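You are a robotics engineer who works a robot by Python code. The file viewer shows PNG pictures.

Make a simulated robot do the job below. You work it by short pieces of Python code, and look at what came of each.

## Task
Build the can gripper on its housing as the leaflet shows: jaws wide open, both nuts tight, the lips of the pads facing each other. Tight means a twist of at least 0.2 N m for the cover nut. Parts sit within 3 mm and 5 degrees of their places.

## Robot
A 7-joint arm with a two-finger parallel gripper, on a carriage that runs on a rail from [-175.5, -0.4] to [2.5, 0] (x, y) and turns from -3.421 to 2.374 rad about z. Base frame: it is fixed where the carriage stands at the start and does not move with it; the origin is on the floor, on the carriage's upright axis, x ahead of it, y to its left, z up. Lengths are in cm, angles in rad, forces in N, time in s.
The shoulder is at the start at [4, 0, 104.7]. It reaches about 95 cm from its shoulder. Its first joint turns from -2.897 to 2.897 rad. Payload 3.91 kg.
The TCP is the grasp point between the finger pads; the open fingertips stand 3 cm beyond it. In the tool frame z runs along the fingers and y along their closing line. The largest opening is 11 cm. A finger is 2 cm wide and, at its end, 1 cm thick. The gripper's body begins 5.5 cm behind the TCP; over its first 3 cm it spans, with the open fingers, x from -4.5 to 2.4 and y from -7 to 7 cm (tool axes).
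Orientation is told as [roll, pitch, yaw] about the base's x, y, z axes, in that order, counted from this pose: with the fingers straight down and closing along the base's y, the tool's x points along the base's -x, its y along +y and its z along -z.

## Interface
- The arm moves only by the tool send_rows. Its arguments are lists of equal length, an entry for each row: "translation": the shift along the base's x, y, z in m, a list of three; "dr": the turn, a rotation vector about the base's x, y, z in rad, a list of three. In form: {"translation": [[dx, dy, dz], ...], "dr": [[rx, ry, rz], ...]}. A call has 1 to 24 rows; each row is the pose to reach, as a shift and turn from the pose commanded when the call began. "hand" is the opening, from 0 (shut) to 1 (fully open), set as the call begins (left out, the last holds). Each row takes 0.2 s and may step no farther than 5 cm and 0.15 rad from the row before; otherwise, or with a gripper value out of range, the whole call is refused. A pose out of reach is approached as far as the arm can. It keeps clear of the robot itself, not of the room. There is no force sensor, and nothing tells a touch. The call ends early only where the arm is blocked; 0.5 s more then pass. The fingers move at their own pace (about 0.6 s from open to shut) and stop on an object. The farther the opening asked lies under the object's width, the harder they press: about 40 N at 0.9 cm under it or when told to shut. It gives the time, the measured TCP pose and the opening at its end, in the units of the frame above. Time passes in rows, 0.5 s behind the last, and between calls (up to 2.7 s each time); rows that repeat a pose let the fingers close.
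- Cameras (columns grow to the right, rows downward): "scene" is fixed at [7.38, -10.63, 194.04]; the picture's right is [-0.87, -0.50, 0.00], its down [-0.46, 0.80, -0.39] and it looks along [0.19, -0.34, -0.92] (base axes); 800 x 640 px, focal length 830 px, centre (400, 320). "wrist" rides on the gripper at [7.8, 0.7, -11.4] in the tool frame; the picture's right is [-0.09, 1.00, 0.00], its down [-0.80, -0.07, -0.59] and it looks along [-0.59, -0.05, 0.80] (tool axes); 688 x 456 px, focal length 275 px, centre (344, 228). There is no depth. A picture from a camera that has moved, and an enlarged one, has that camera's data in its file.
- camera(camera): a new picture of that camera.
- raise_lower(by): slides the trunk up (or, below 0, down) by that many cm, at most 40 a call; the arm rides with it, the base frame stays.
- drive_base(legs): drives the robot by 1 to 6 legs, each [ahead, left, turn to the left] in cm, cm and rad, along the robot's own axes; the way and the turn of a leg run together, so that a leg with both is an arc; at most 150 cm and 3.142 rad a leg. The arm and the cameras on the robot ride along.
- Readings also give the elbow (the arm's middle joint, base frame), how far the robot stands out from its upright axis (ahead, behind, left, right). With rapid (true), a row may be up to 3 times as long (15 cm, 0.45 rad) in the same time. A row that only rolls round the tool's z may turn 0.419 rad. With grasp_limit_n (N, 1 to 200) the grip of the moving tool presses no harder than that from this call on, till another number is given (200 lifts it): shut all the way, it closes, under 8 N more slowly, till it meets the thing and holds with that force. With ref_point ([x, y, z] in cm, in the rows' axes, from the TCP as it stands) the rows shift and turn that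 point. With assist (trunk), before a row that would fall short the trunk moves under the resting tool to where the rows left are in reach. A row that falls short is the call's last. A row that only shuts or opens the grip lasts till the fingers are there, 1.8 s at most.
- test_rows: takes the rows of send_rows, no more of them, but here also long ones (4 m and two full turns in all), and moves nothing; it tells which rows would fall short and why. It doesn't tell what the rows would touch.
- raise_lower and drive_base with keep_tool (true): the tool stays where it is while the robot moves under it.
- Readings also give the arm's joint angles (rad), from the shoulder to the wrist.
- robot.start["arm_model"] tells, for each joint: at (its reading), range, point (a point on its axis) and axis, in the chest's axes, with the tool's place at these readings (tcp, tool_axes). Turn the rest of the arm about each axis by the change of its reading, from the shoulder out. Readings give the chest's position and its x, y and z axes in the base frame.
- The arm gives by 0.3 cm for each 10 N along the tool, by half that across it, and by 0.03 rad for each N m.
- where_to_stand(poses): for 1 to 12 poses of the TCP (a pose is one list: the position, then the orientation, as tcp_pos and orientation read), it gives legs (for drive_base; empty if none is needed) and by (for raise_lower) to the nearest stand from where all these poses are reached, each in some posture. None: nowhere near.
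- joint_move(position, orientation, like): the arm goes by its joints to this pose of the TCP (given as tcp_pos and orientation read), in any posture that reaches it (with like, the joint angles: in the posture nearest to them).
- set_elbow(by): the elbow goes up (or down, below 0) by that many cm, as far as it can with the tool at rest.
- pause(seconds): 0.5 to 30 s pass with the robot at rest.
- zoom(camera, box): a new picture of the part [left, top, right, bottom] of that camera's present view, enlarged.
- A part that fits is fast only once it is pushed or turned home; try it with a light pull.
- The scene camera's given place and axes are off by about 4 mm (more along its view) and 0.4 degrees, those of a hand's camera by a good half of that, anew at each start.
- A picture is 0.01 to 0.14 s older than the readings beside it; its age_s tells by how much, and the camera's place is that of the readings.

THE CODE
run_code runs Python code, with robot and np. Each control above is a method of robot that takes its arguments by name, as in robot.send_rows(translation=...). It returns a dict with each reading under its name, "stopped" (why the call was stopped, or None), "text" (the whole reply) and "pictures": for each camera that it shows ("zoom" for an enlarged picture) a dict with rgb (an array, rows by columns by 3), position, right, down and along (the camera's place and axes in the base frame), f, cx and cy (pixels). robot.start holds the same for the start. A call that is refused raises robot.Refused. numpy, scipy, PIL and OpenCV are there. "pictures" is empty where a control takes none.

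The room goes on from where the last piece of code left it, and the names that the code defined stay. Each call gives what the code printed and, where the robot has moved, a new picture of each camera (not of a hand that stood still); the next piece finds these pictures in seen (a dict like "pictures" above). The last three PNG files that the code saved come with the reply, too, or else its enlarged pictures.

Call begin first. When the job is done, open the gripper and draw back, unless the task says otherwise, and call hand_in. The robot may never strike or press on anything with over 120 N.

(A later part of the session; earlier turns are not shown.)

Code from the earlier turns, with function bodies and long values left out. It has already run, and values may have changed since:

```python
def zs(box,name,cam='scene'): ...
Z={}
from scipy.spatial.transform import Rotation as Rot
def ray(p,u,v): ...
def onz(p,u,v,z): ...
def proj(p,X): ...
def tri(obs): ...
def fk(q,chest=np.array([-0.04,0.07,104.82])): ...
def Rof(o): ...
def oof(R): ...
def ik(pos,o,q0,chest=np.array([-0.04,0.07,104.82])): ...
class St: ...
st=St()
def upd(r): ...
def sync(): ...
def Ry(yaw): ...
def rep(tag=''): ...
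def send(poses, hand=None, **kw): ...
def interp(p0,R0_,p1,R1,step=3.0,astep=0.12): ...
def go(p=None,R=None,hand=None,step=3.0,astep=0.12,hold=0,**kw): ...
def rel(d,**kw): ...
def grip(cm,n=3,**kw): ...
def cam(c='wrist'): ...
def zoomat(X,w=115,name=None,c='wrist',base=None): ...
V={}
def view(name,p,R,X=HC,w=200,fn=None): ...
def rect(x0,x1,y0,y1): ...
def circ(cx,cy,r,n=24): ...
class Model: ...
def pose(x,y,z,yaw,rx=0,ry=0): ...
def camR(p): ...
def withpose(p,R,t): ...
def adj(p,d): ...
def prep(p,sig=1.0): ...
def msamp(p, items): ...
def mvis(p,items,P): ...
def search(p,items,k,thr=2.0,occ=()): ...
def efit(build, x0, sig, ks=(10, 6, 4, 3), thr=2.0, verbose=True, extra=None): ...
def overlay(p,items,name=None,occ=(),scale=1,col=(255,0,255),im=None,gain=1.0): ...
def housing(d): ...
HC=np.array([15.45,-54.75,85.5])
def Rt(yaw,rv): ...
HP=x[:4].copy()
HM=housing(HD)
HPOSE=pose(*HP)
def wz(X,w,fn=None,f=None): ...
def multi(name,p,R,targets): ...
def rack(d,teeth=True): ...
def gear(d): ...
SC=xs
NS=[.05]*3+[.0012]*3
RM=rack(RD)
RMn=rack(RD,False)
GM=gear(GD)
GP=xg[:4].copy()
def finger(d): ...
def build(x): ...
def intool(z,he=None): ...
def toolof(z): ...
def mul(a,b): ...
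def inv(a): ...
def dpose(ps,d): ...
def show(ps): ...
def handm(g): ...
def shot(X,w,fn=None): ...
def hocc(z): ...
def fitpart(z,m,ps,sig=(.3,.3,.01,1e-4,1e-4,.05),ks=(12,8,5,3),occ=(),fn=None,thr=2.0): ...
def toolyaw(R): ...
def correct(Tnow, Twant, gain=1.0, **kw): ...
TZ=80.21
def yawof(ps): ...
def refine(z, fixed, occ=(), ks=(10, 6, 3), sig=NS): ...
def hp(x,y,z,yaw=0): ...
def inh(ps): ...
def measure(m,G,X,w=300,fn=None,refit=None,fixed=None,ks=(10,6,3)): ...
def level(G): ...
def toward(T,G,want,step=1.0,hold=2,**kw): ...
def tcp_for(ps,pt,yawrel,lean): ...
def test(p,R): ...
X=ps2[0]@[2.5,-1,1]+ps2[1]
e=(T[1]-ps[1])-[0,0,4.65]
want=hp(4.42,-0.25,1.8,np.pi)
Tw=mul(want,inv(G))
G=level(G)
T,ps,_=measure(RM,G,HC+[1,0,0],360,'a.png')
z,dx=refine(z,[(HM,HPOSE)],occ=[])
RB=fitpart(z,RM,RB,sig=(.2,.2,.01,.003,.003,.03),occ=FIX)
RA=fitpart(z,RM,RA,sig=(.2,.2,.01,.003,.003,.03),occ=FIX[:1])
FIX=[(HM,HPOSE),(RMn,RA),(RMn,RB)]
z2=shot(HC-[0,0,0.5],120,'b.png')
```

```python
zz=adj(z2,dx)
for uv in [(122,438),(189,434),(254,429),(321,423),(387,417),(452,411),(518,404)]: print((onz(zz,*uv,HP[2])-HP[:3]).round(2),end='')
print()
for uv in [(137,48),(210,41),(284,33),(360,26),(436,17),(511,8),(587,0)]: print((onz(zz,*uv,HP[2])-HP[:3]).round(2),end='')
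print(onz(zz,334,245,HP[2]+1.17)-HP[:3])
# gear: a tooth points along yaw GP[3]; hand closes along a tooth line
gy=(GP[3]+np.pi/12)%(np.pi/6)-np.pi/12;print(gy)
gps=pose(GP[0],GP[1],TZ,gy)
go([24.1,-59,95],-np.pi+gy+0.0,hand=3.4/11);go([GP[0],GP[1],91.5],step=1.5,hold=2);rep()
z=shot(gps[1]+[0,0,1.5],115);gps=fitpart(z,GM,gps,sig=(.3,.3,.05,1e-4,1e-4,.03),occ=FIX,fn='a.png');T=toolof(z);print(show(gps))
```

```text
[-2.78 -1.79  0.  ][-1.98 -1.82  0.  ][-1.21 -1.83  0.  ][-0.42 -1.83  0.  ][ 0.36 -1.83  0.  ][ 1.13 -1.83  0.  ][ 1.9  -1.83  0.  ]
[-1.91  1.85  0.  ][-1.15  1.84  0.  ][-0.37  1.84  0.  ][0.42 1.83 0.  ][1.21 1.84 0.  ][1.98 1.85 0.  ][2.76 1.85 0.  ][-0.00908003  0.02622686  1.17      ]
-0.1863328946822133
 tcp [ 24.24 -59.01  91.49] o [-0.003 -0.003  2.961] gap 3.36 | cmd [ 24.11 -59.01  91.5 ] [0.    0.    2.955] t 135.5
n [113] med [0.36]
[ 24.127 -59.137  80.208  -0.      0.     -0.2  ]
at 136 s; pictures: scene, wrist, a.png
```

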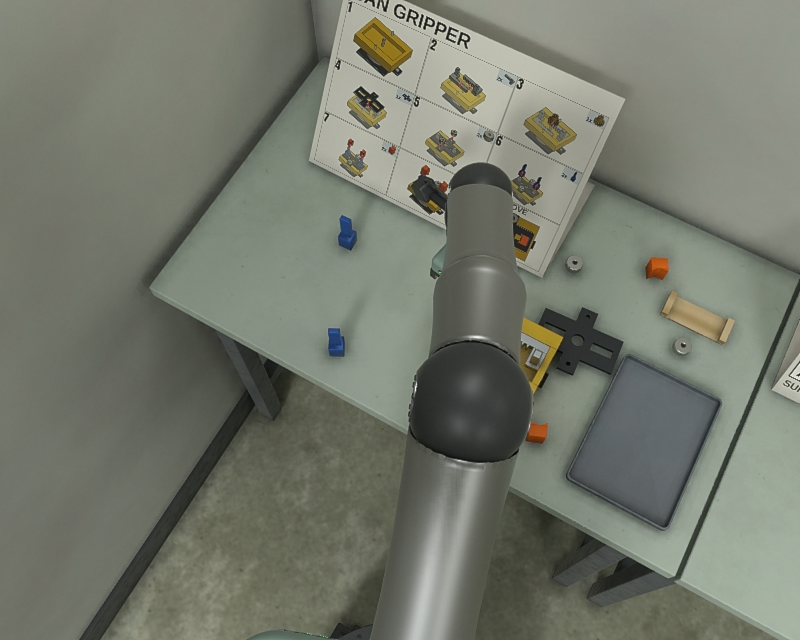

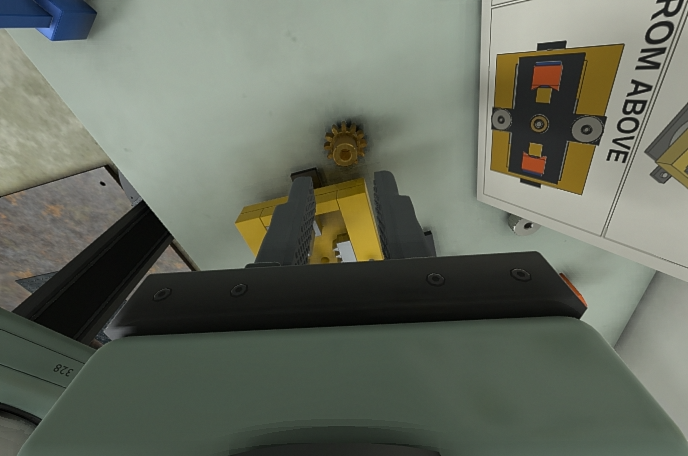

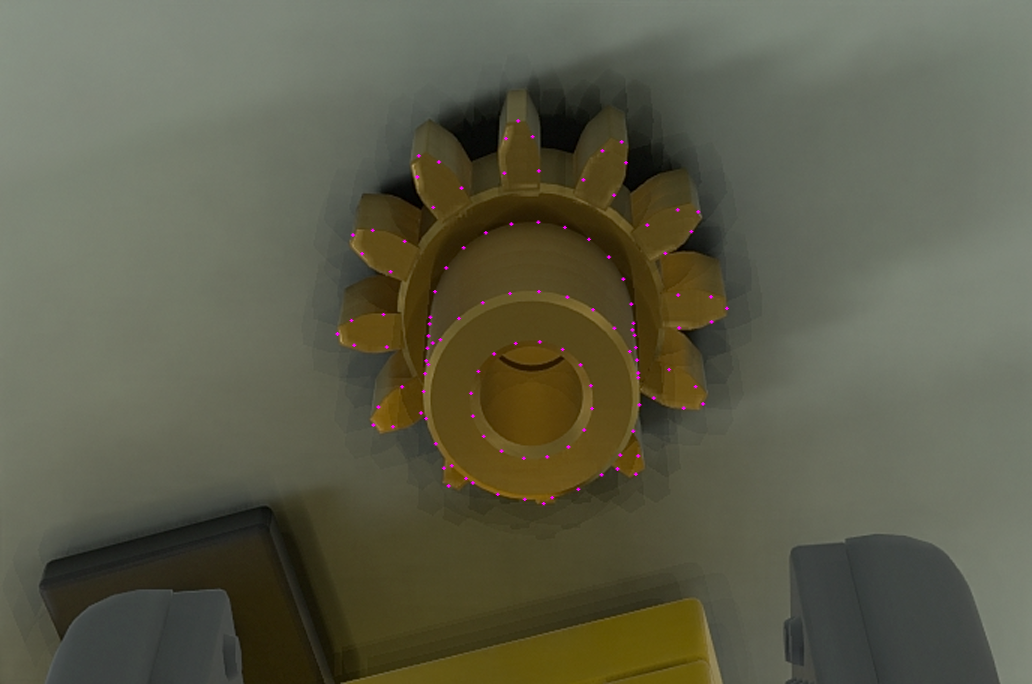

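```python
X=gps[1]+[0,0,1.5]
correct(T,(Ry(yawof(gps)-np.pi),gps[1]+[0,0,6.5]),step=1.0,hold=2);rep()
z=shot(X,125);gps=fitpart(z,GM,gps,sig=(.3,.3,.05,1e-4,1e-4,.03),occ=FIX);T=toolof(z);print(show(gps),(T[1]-gps[1]).round(2))
correct(T,(Ry(yawof(gps)-np.pi),gps[1]+[0,0,4.5]),step=0.7,hold=2);rep()
z=shot(X,135);gps=fitpart(z,GM,gps,sig=(.3,.3,.05,1e-4,1e-4,.03),occ=FIX,fn='a.png');T=toolof(z);print(show(gps),(T[1]-gps[1]).round(2))
assert np.abs(T[1]-gps[1]-[0,0,4.5]).max()<0.22
grip(2.3,2);grip(0,5,grasp_limit_n=30);rep()
z=shot(X,135);gps=fitpart(z,GM,gps,sig=(.2,.2,.04,1e-3,1e-3,.03),occ=FIX,fn='b.png');T=toolof(z);G=level(mul(inv(T),gps));print(show(gps),G[1].round(3))
```

```text
tcp [ 23.9  -59.21  86.62] o [-0.003 -0.001  2.941] gap 3.36 | cmd [ 24.01 -59.09  86.71] [0.002 0.001 2.939] t 137.0
n [47] med [0.8]
[ 24.115 -59.098  80.205  -0.      0.     -0.245] [0.02 0.05 6.49]
 tcp [ 24.03 -59.21  84.74] o [0.002 0.003 2.895] gap 3.36 | cmd [ 23.99 -59.13  84.72] [0.004 0.002 2.896] t 138.1
n [102] med [0.34]
[ 24.143 -59.014  80.182  -0.      0.     -0.203] [ 0.07 -0.1   4.63]
 tcp [ 24.03 -59.22  84.73] o [0.002 0.003 2.895] gap 1.74 | cmd [ 23.99 -59.13  84.72] [0.004 0.002 2.896] t 140.5
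n [57] med [0.24]
[ 24.108 -59.134  80.172   0.      0.     -0.203] [-0.124  0.02   4.63 ]
at 141 s; pictures: scene, wrist, a.png, b.png
```

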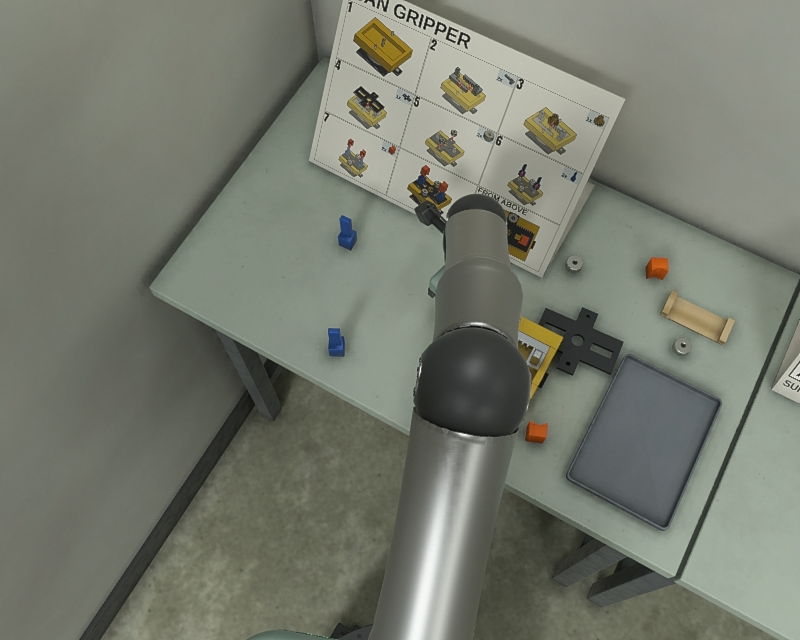

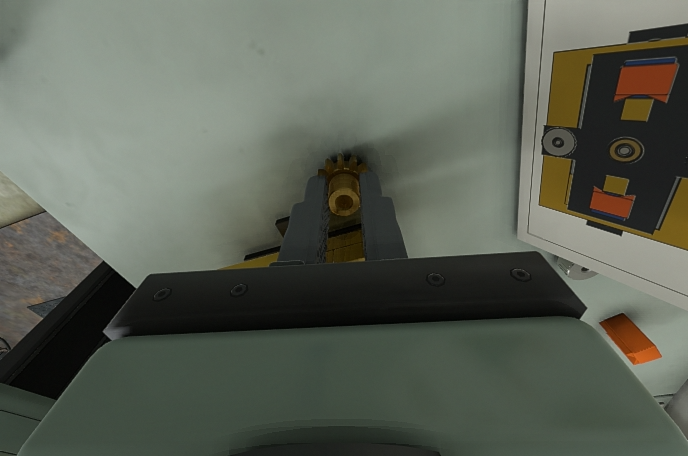

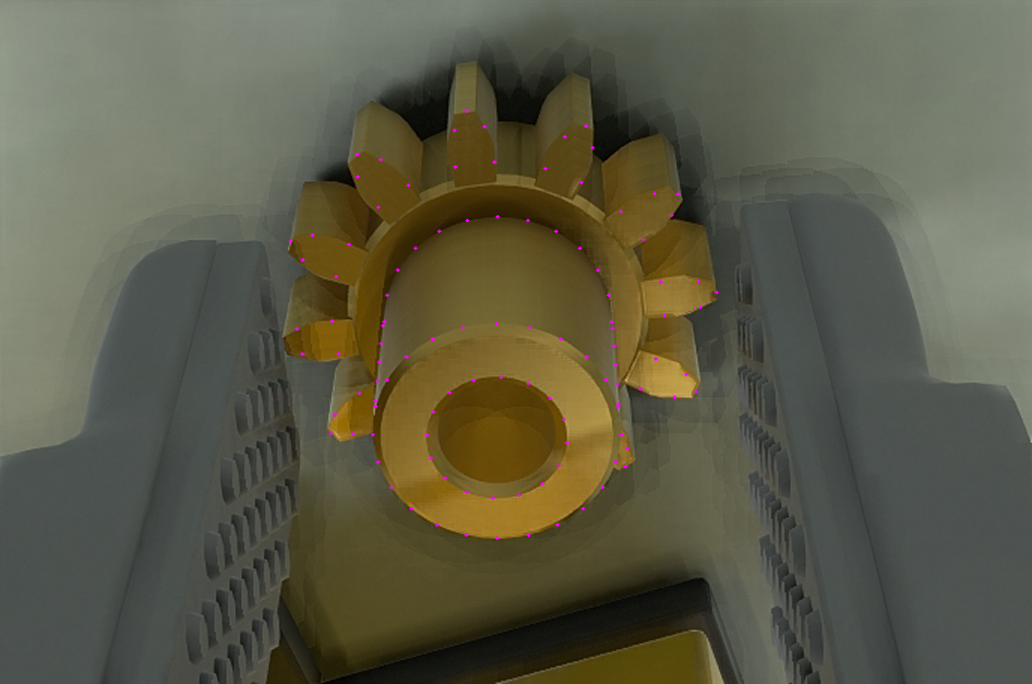

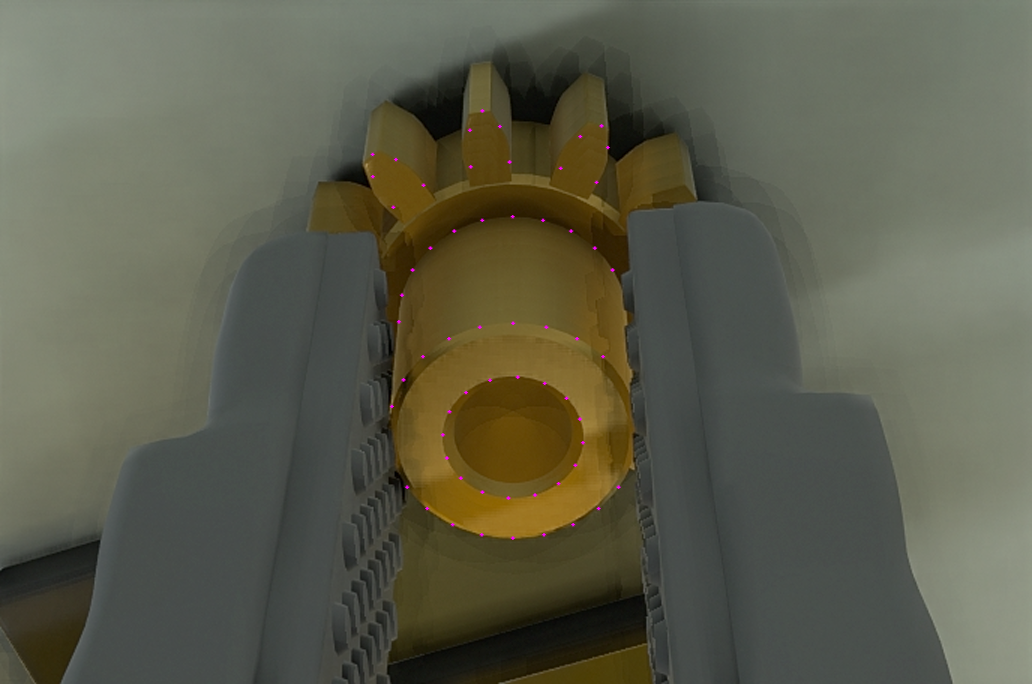

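```python
rel([0.3,0,1.0],step=0.5);go([st.cp[0],st.cp[1],95],step=2)
GY=np.pi/2-0.018
want=hp(0,0,1.7,GY);Tw=mul(want,inv(G));go([Tw[1][0],Tw[1][1],95],Tw[0]);go(Tw[1],Tw[0],step=1.0,hold=2);rep()
z=shot(mul(Tw,G)[1]+[0,0,1.5],135);T=toolof(z);ps=fitpart(z,GM,mul(T,G),sig=(.05,.05,.03,1e-3,1e-3,.02),occ=FIX,fn='b.png');G2=level(mul(inv(T),ps));print(G2[1].round(3),show(ps))
T,ps,_=measure(GM,G,HC,330,'a.png')
```

```text
tcp [ 15.53 -54.72  91.75] o [ 0.001  0.002 -1.636] gap 1.74 | cmd [ 15.47 -54.7   91.86] [ 0.     0.    -1.635] t 147.5
n [57] med [0.44]
[-0.117  0.029  4.637] [ 15.681 -55.006  87.111  -0.003  -0.001   1.547]
n [315] med [0.51]
part in housing [ 0.111 -0.034  1.63  -0.002 -0.002  1.549] G [-0.124  0.02   4.63 ] camfix [-0.08 -0.08 -0.12]
at 148 s; pictures: scene, wrist, b.png, a.png
```

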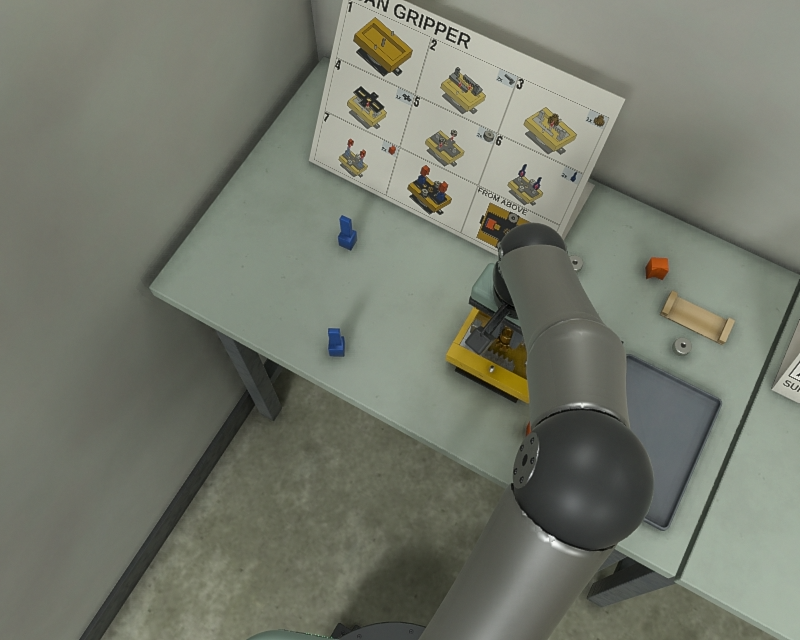

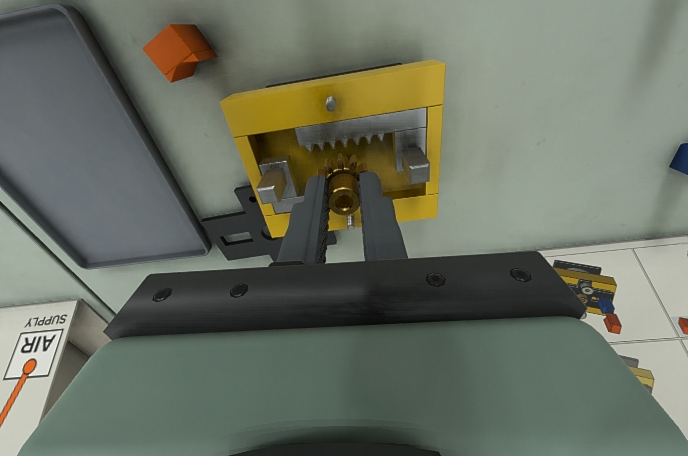

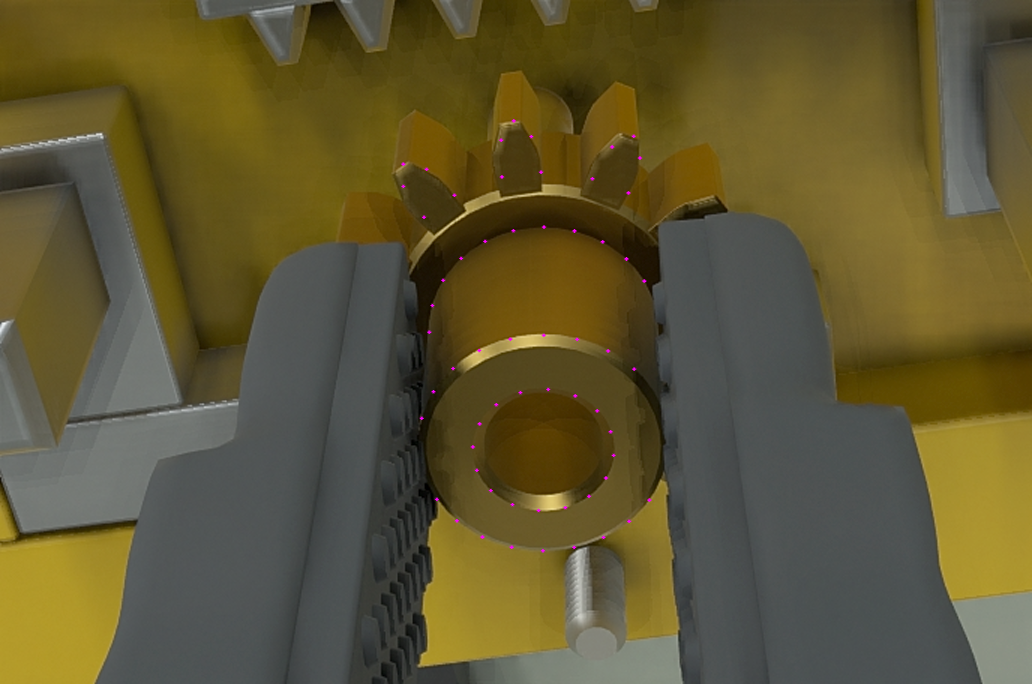

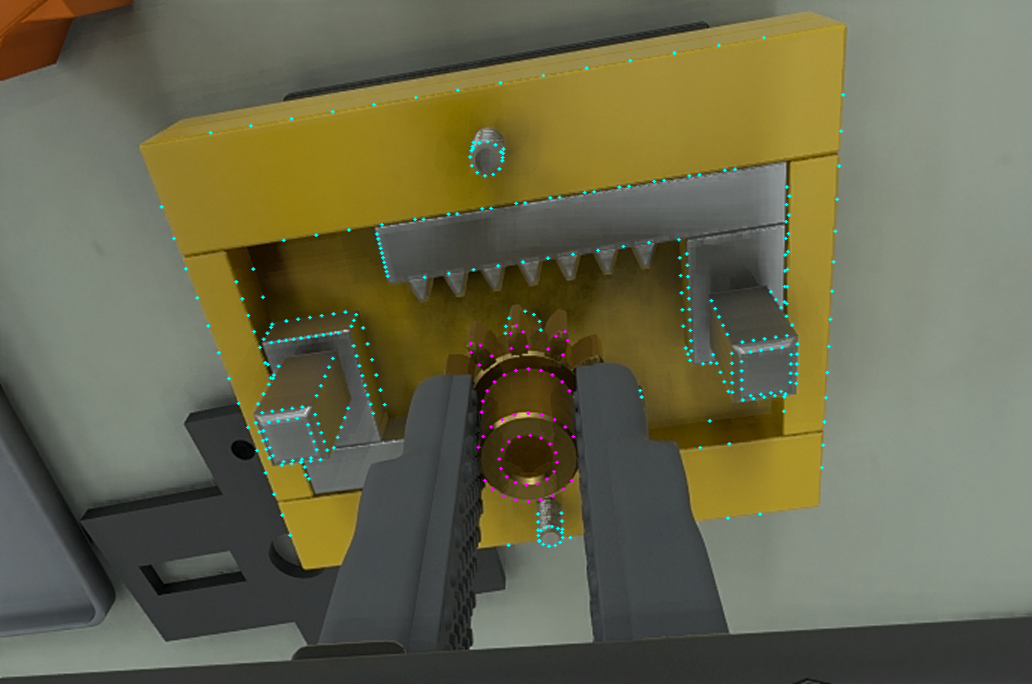

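```python
def nudge(ps,want,step=0.4,hold=2,yaw=False,**kw):
    R=st.cR
    if yaw:
        dy=(yawof(want)-yawof(ps)+np.pi)%(2*np.pi)-np.pi;Rz=Rot.from_euler('z',dy).as_matrix();R=Rz@R
    return go(st.cp+want[1]-ps[1],R,step=step,hold=hold,**kw)
def align(m,G,want,tol=0.05,n=4,w=330,X=None,yaw=False,fn=None,ps=None):
    X=HC if X is None else X
    for i in range(n+1):
        if ps is None or i>0: T,ps,_=measure(m,G,X,w,fn)
        if (np.abs((ps[1]-want[1])[:2]).max()<tol and abs(ps[1][2]-want[1][2])<0.12) or i==n: return ps
        nudge(ps,want,yaw=yaw and i==0)
ps=align(GM,G,hp(0,0,1.4,GY),ps=ps);rep()
nudge(ps,hp(0,0,0.3,GY),step=0.2);rep()
T,ps,G2=measure(GM,G,HC,340,'a.png',refit=(.05,.05,.1,.01,.01,.02))
```

```text
n [318] med [0.5]
part in housing [-0.019  0.02   1.504 -0.001 -0.001  1.551] G [-0.124  0.02   4.63 ] camfix [-0.04  0.01 -0.  ]
 tcp [ 15.27 -54.61  91.65] o [ 0.001  0.002 -1.636] gap 1.74 | cmd [ 15.36 -54.67  91.63] [ 0.     0.    -1.635] t 148.2
 tcp [ 15.33 -54.61  90.38] o [ 0.     0.002 -1.636] gap 1.74 | cmd [ 15.38 -54.69  90.43] [ 0.     0.    -1.635] t 150.1
n [309] med [0.49]
n [59] med [0.27]
part in housing [ 0.028  0.001  0.22   0.001 -0.002  1.55 ] G [-0.121  0.023  4.643] camfix [-0.01 -0.04 -0.04]
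at 150 s; pictures: scene, wrist, a.png
```

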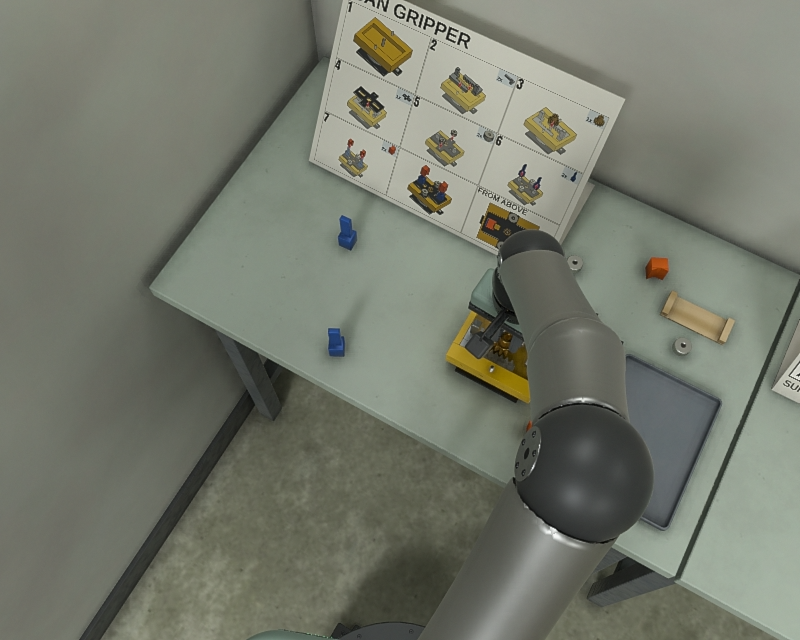

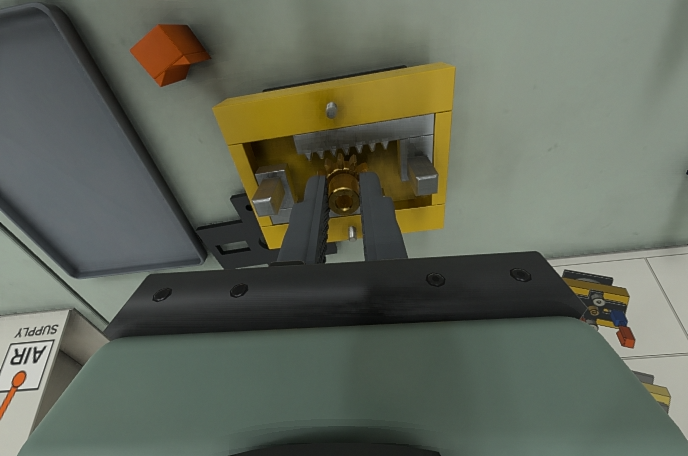

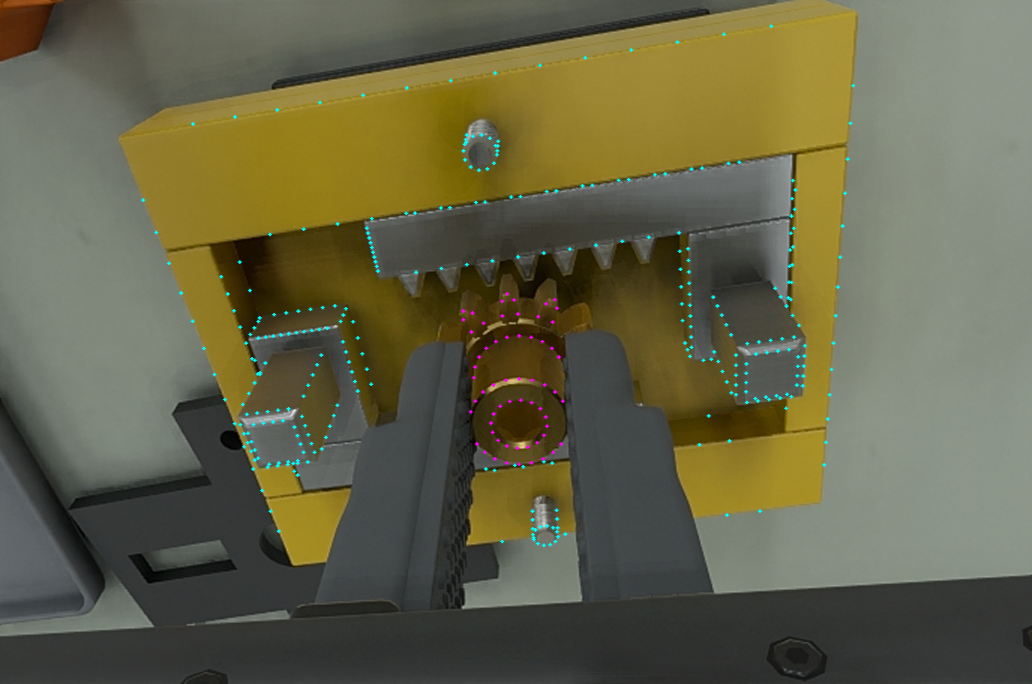

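```python
nudge(ps,hp(0,0,-0.45,GY),step=0.15);rep()
T,ps,G2=measure(GM,G,HC,350,refit=(.05,.05,.1,.01,.01,.02))
assert inh(ps)[2]<-0.28
nudge(ps,hp(0,0,-1.25,GY),step=0.2);rep()
T,ps,G2=measure(GM,G,HC,360,'a.png',refit=(.05,.05,.1,.01,.01,.02))
```

```text
tcp [ 15.33 -54.69  89.71] o [ 0.     0.002 -1.636] gap 1.74 | cmd [ 15.35 -54.69  89.76] [ 0.     0.    -1.635] t 151.6
n [306] med [0.56]
n [60] med [0.3]
part in housing [ 0.04   0.045 -0.436 -0.002 -0.001  1.551] G [-0.123  0.02   4.654] camfix [ 0.12 -0.05 -0.11]
 tcp [ 15.42 -54.7   88.93] o [ 0.001  0.002 -1.636] gap 1.74 | cmd [ 15.31 -54.73  88.94] [ 0.     0.    -1.635] t 153.1
n [284] med [0.55]
n [60] med [0.36]
part in housing [ 0.032  0.012 -1.196  0.001 -0.001  1.557] G [-0.123  0.017  4.646] camfix [ 0.02 -0.    0.01]
at 153 s; pictures: scene, wrist, a.png
```

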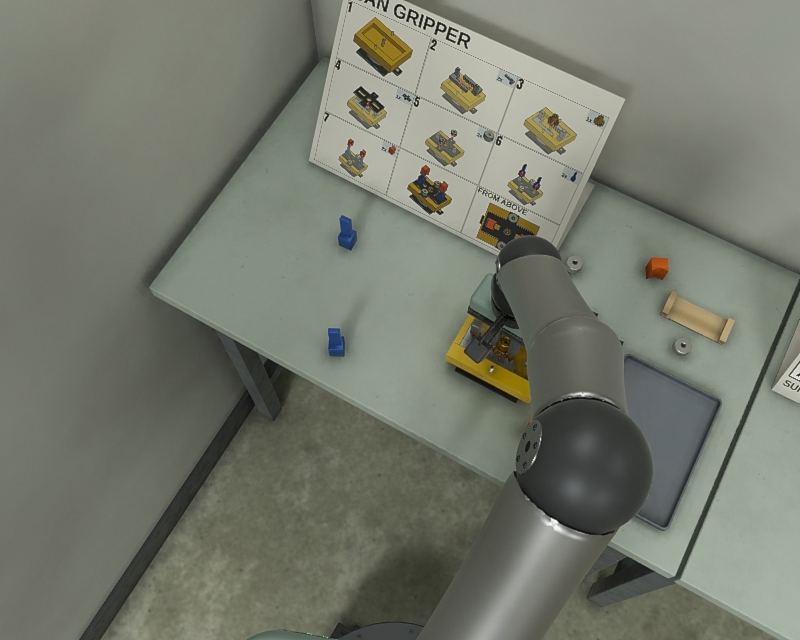

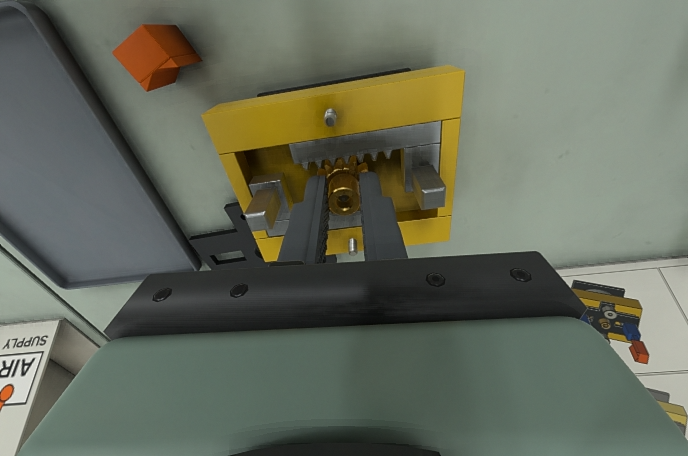

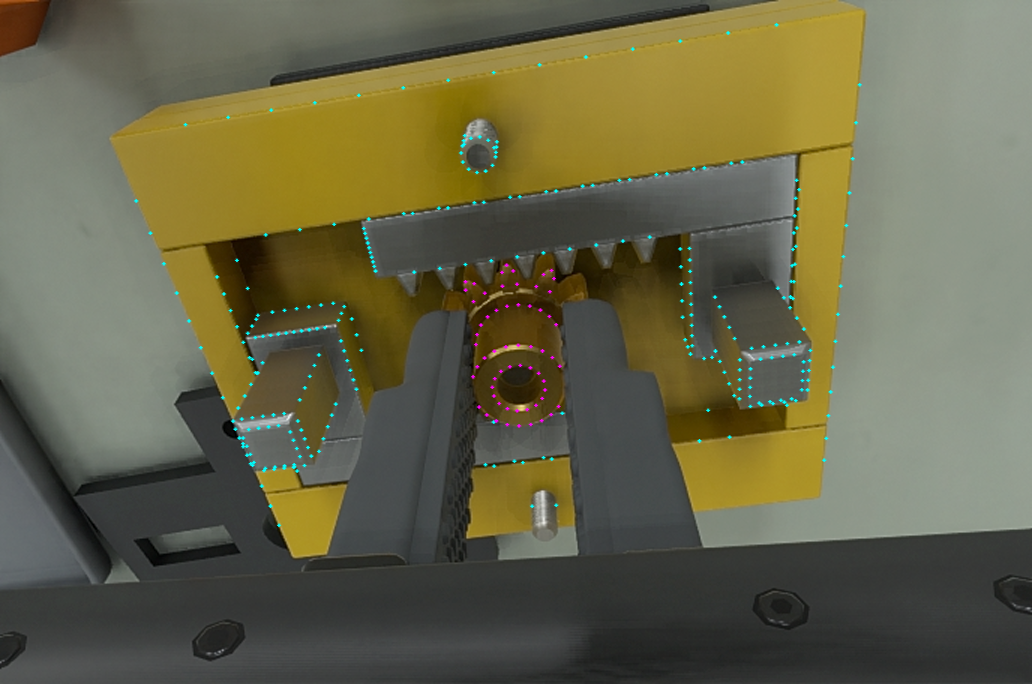

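```python
rel([0,0,-0.08],hold=1);grip(2.7,4);rep()
rel([0,0,4.5],step=1.0);go(HC+[0,-3.5,9],-np.pi/2,hand=1.0,hold=2)
z=shot(HC,290);z,dx=refine(z,FIX[:1],occ=[])
GPS=fitpart(z,GM,hp(0,0,-1.19,GY),sig=(.1,.1,.1,.003,.003,.03),occ=FIX)
RB=fitpart(z,RM,RB,sig=(.2,.2,.01,.003,.003,.03),occ=FIX[:1]);RA=fitpart(z,RM,RA,sig=(.2,.2,.01,.003,.003,.03),occ=FIX[:1]);print(inh(RA),inh(RB),inh(GPS))
FIX=[(HM,HPOSE),(RMn,RA),(RMn,RB),(GM,GPS)]
overlay(z,FIX,'a.png',scale=1.5)
CV=np.array([6.6,-62.7,80.7])
multi('E',[5.5,-65,94],-np.pi/2,{'c':(CV,230,'b.png')})
multi('F',[5.5,-63,94],0.0,{'c':(CV,230,'c.png')})
```

```text
tcp [ 15.38 -54.51  88.8 ] o [ 0.001  0.002 -1.636] gap 2.72 | cmd [ 15.31 -54.73  88.86] [ 0.     0.    -1.635] t 154.8
n [166] med [0.53]
n [119] med [0.28]
n [136] med [0.92]
n [159] med [0.43]
[-4.603 -0.002 -1.185  0.001 -0.003  0.003] [ 4.611  0.068 -1.19  -0.     0.    -3.136] [ 0.033 -0.003 -1.19   0.    -0.     1.566]
E tcp [  5.53 -64.94  94.17] o [ 0.004  0.002 -1.573] gap 10.96 | cmd [  5.5 -65.   94. ] [ 0.     0.    -1.571] t 158.7
F tcp [  5.58 -62.94  94.03] o [0.001 0.    0.001] gap 10.96 | cmd [  5.5 -63.   94. ] [0. 0. 0.] t 162.0
at 162 s; pictures: scene, wrist, a.png, b.png, c.png
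```

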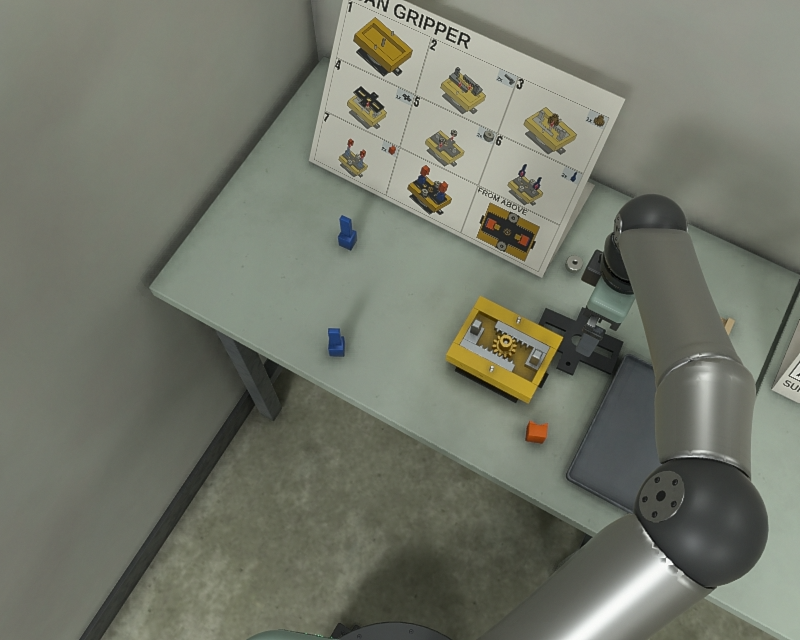

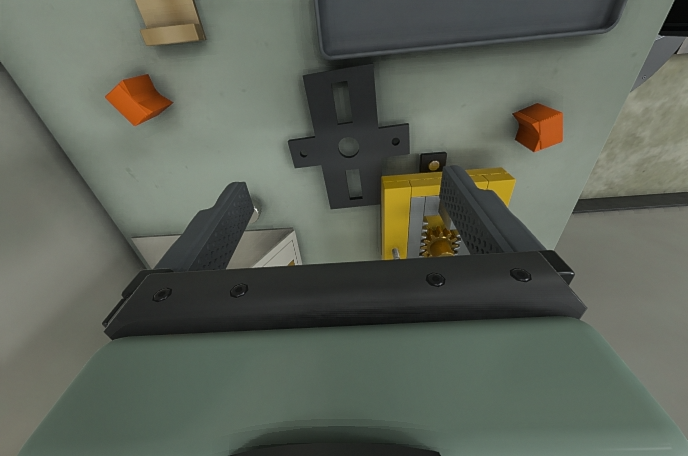

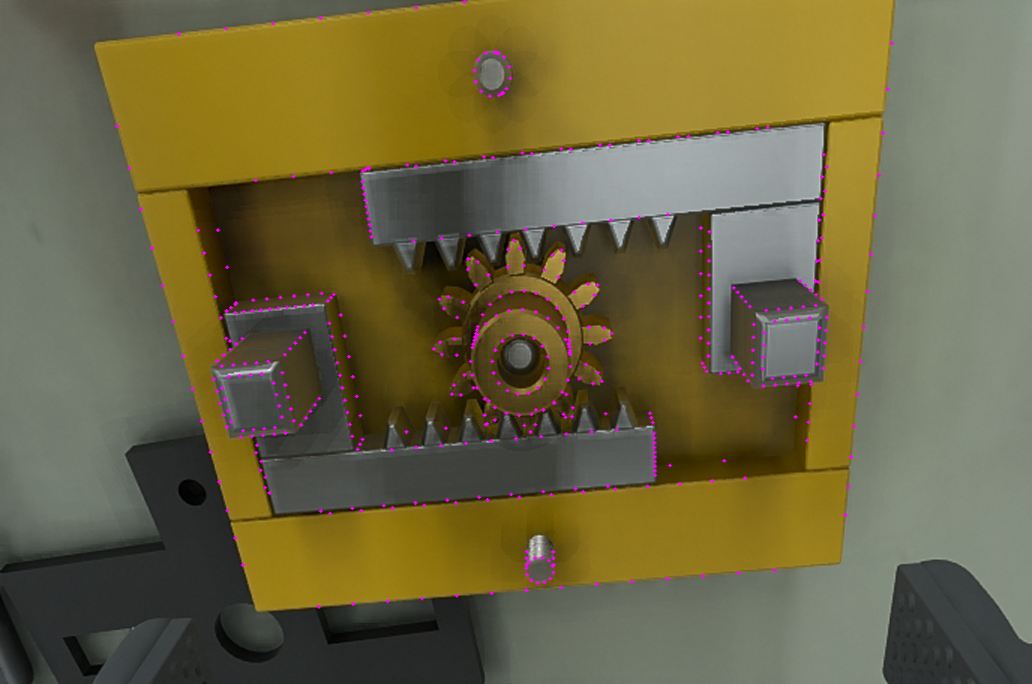

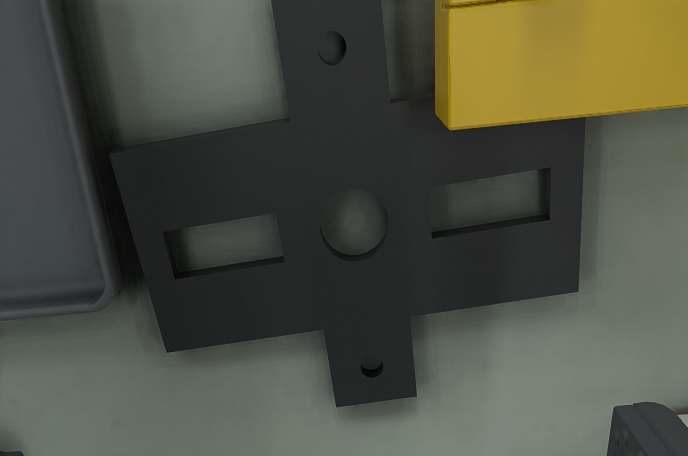

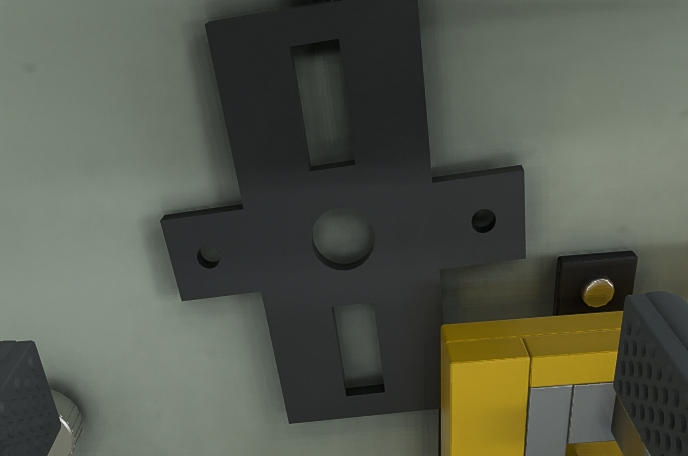

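```python
E_,F_=V['cE'],V['cF'];prep(E_);prep(F_)
P={}
for n,a,b in [('c--',(167,352),(206,24)),('c+-',(578,291),(289,423)),('e-1',(336,406),(161,220)),('e-2',(416,396),(181,301)),('s1',(163,232),(339,39)),('s2',(175,278),(290,46)),('s3',(284,262),(310,170)),('hF',(371.5,367),(208,257)),('hN',(332,48),(483.5,221)),('hc',(353.5,224),(343,239))]:
    X,e=tri([(E_,*a),(F_,*b)]);P[n]=X;print(n,X.round(2),e)
d=P['c+-']-P['c--'];cy=np.arctan2(d[1],d[0]);cc=(P['hF']+P['hN'])/2;print(cy,cc)
for n,X in P.items(): print(n,(Rot.from_euler('z',-cy).apply(X-cc)).round(2))
```

```text
c-- [  0.86 -65.92  80.58] [array([0.7, 0.9]), array([ 0.9, -0.9])]
c+- [ 13.28 -65.1   80.87] [array([0.9, 1.6]), array([ 1.1, -1. ])]
e-1 [  5.94 -68.2   80.51] [array([0.7, 1.1]), array([ 1.1, -0.9])]
e-2 [  8.52 -68.04  80.65] [array([1.1, 1.7]), array([ 1.5, -1.3])]
s1 [  1.48 -62.42  80.82] [array([0.9, 1.2]), array([ 1.2, -1. ])]
s2 [  1.55 -63.74  80.66] [array([1. , 1.4]), array([ 1.4, -1.2])]
s3 [  4.78 -63.53  80.81] [array([0.7, 1.1]), array([ 1. , -0.8])]
hF [  7.14 -66.93  80.69] [array([0.9, 1.4]), array([ 1.2, -1.1])]
hN [  6.56 -58.52  81.19] [array([1.4, 2.3]), array([ 1.7, -1.2])]
hc [  6.85 -62.7   80.89] [array([1.4, 2.2]), array([ 1.8, -1.5])]
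0.06580268965766121 [  6.85186761 -62.72781834  80.9399966 ]
c-- [-6.19 -2.79 -0.36]
c+- [ 6.26 -2.79 -0.07]
e-1 [-1.27 -5.4  -0.43]
e-2 [ 1.32 -5.42 -0.29]
s1 [-5.34  0.66 -0.12]
s2 [-5.36 -0.66 -0.28]
s3 [-2.12 -0.66 -0.13]
hF [ 0.02 -4.22 -0.25]
hN [-0.02  4.22  0.25]
hc [-0.    0.03 -0.05]
at 162 s; pictures: none, as the robot has not moved
```

```python
def cover(d):
    L,W,ew,el,t,s0,s1,sw,rc,rh,hy=d;m=Model()
    poly=np.array([[-L,-W],[-ew,-W],[-ew,-el],[ew,-el],[ew,-W],[L,-W],[L,W],[ew,W],[ew,el],[-ew,el],[-ew,W],[-L,W]])
    m.loop(poly,t,7);m.loop(poly,0,7)
    for r in (rect(-L,L,sw,W),rect(-L,L,-W,-sw),rect(-L,-s1,-W,W),rect(s1,L,-W,W),rect(-s0,-rc,-W,W),rect(rc,s0,-W,W),rect(-rc,rc,rc,hy-rh),rect(-rc,rc,-hy+rh,-rc),rect(-ew,ew,hy+rh,el),rect(-ew,ew,-el,-hy-rh),rect(rh,ew,W,el),rect(-ew,-rh,W,el),rect(rh,ew,-el,-W),rect(-ew,-rh,-el,-W)): m.solid(r,0,t)
    for s in(-1,1):
        r=rect(*sorted([s*s0,s*s1]),-sw,sw);m.loop(r,t,5);m.loop(r,0,5);m.circle(0,s*hy,rh,t,10)
    m.circle(0,0,rc,t,16)
    return m
def build(x):
    it=[(cover(x[4:15]),pose(*x[:4]))]
    return [(adj(E_,x[15:21]),it,FIX[:1]),(adj(F_,x[21:27]),it,FIX[:1]),(adj(adj(Z['cover'],SC),np.r_[x[27:29],0,0,0,0]),it,FIX[:1])]
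x,sd=efit(build,np.r_[6.85,-62.72,TZ,0.066,6.22,2.8,1.3,5.41,0.6,2.12,5.35,0.66,1.0,0.34,4.2,np.zeros(14)],np.r_[.2,.2,.02,.03,[.1]*11,NS,NS,.05,.05],ks=(10,6,4,3),thr=1.0)
print(x[:4].round(3),x[4:15].round(3),sd[:15].round(3),x[15:].round(3),sep='\n');xc=x
B=build(x);overlay(*B[0][:2],'a.png',occ=FIX[:1],scale=1.5,gain=1.6);overlay(*B[1][:2],'b.png',occ=FIX[:1],scale=1.5,gain=1.6);overlay(*B[2][:2],'c.png',occ=FIX[:1],scale=1.3,gain=1.6);
```

```text
n [158, 167, 172] med [0.5, 0.67, 0.64]
[  6.883 -62.716  80.212   0.07 ]
[6.191 2.816 1.309 5.453 0.641 2.105 5.343 0.646 0.962 0.333 4.165]
[0.032 0.034 0.019 0.001 0.013 0.01  0.008 0.015 0.033 0.011 0.011 0.008 0.012 0.011 0.016]
[ 0.037  0.011  0.024 -0.     0.001 -0.     0.02   0.004  0.01  -0.     0.001 -0.001  0.038  0.026]
at 162 s; pictures: a.png, b.png, c.png
```

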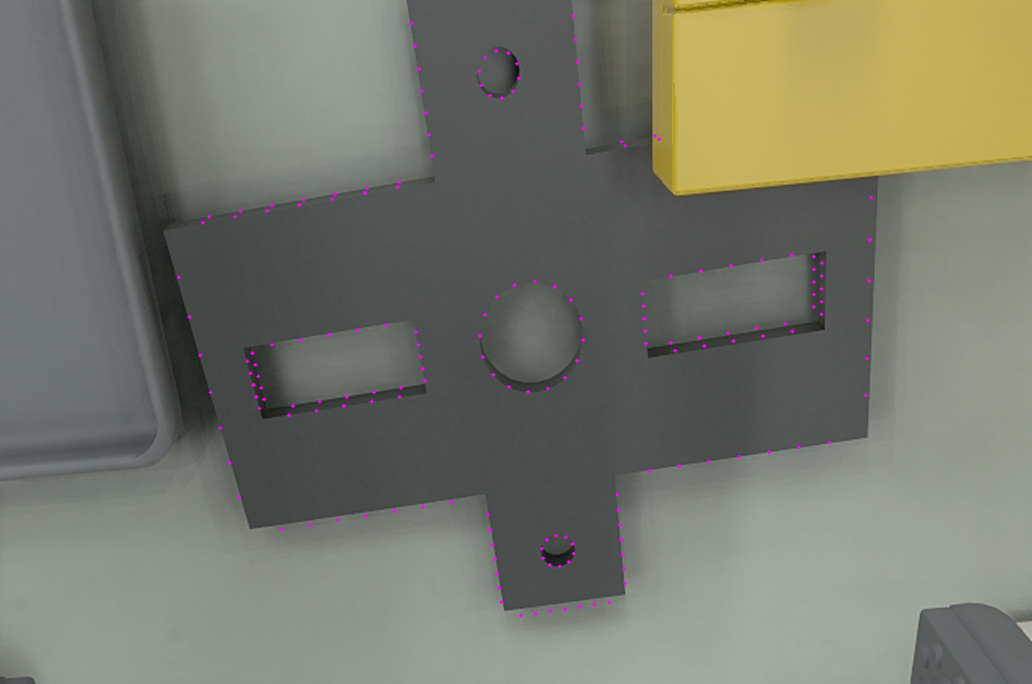

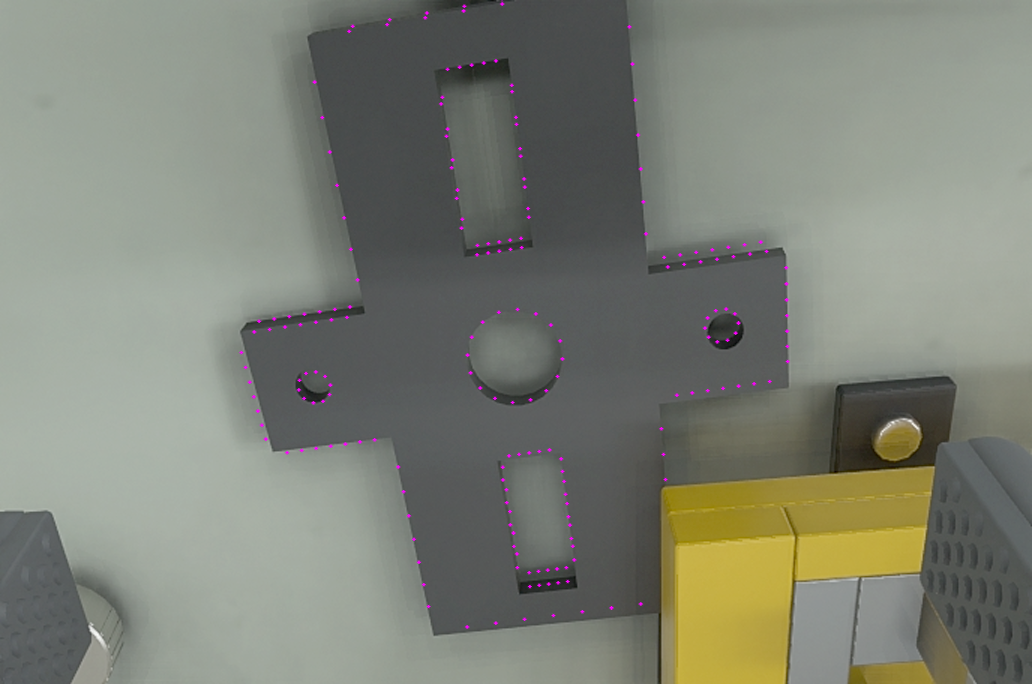

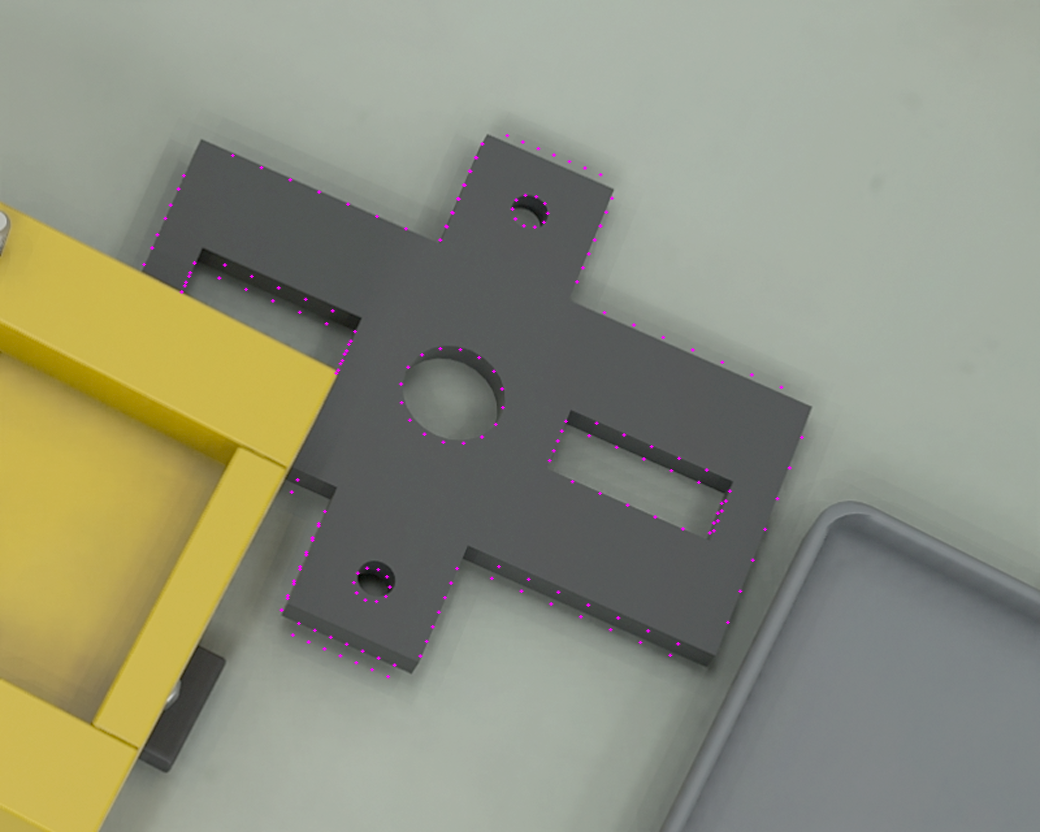

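```python
def build(x):
    it=[(cover(x[6:17]),pose(*x[:6]))]
    return [(adj(E_,x[17:23]),it,FIX[:1]),(adj(F_,x[23:29]),it,FIX[:1]),(adj(adj(Z['cover'],SC),np.r_[x[29:31],0,0,0,0]),it,FIX[:1])]
x,sd=efit(build,np.r_[6.85,-62.72,80.4,0.066,0.058,-0.022,6.22,2.8,1.3,5.41,0.5,2.12,5.35,0.66,1.0,0.34,4.2,np.zeros(14)],np.r_[.2,.2,.2,.03,.03,.03,[.1]*11,NS,NS,.05,.05],ks=(8,5,4,3),thr=1.0)
print(x[:6].round(3),x[6:17].round(3),sd[:17].round(3),x[17:].round(3),sep='\n');xc=x
B=build(x);overlay(*B[1][:2],'b.png',occ=FIX[:1],scale=1.5,gain=1.6);overlay(*B[2][:2],'c.png',occ=FIX[:1],scale=1.3,gain=1.6);
CP=pose(*x[:6]);CD=x[6:17].copy();CM=cover(CD)
for p in [(-6.2,-2.8),(6.2,-2.8),(6.2,2.8),(-6.2,2.8),(-1.3,-5.4),(1.3,-5.4),(1.3,5.4),(-1.3,5.4)]: print(p,(CP[0]@[*p,0]+CP[1]).round(2))
```

```text
n [167, 195, 198] med [0.09, 0.1, 0.13]
[  6.885 -62.665  80.494   0.07    0.061  -0.031]
[6.187 2.799 1.299 5.396 0.581 2.1   5.335 0.667 0.957 0.35  4.196]
[0.032 0.035 0.061 0.001 0.005 0.003 0.012 0.009 0.006 0.016 0.022 0.01  0.01  0.007 0.009 0.007 0.014]
[ 0.034  0.024  0.027 -0.     0.     0.     0.042  0.012  0.02  -0.     0.001 -0.     0.053  0.017]
(-6.2, -2.8) [  0.9  -65.88  80.13]
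(6.2, -2.8) [ 13.27 -65.02  80.52]
(6.2, 2.8) [ 12.87 -59.45  80.86]
(-6.2, 2.8) [  0.5  -60.31  80.47]
(-1.3, -5.4) [  5.97 -68.13  80.12]
(1.3, -5.4) [  8.57 -67.95  80.2 ]
(1.3, 5.4) [  7.8  -57.2   80.86]
(-1.3, 5.4) [  5.2  -57.38  80.78]
at 162 s; pictures: b.png, c.png
```

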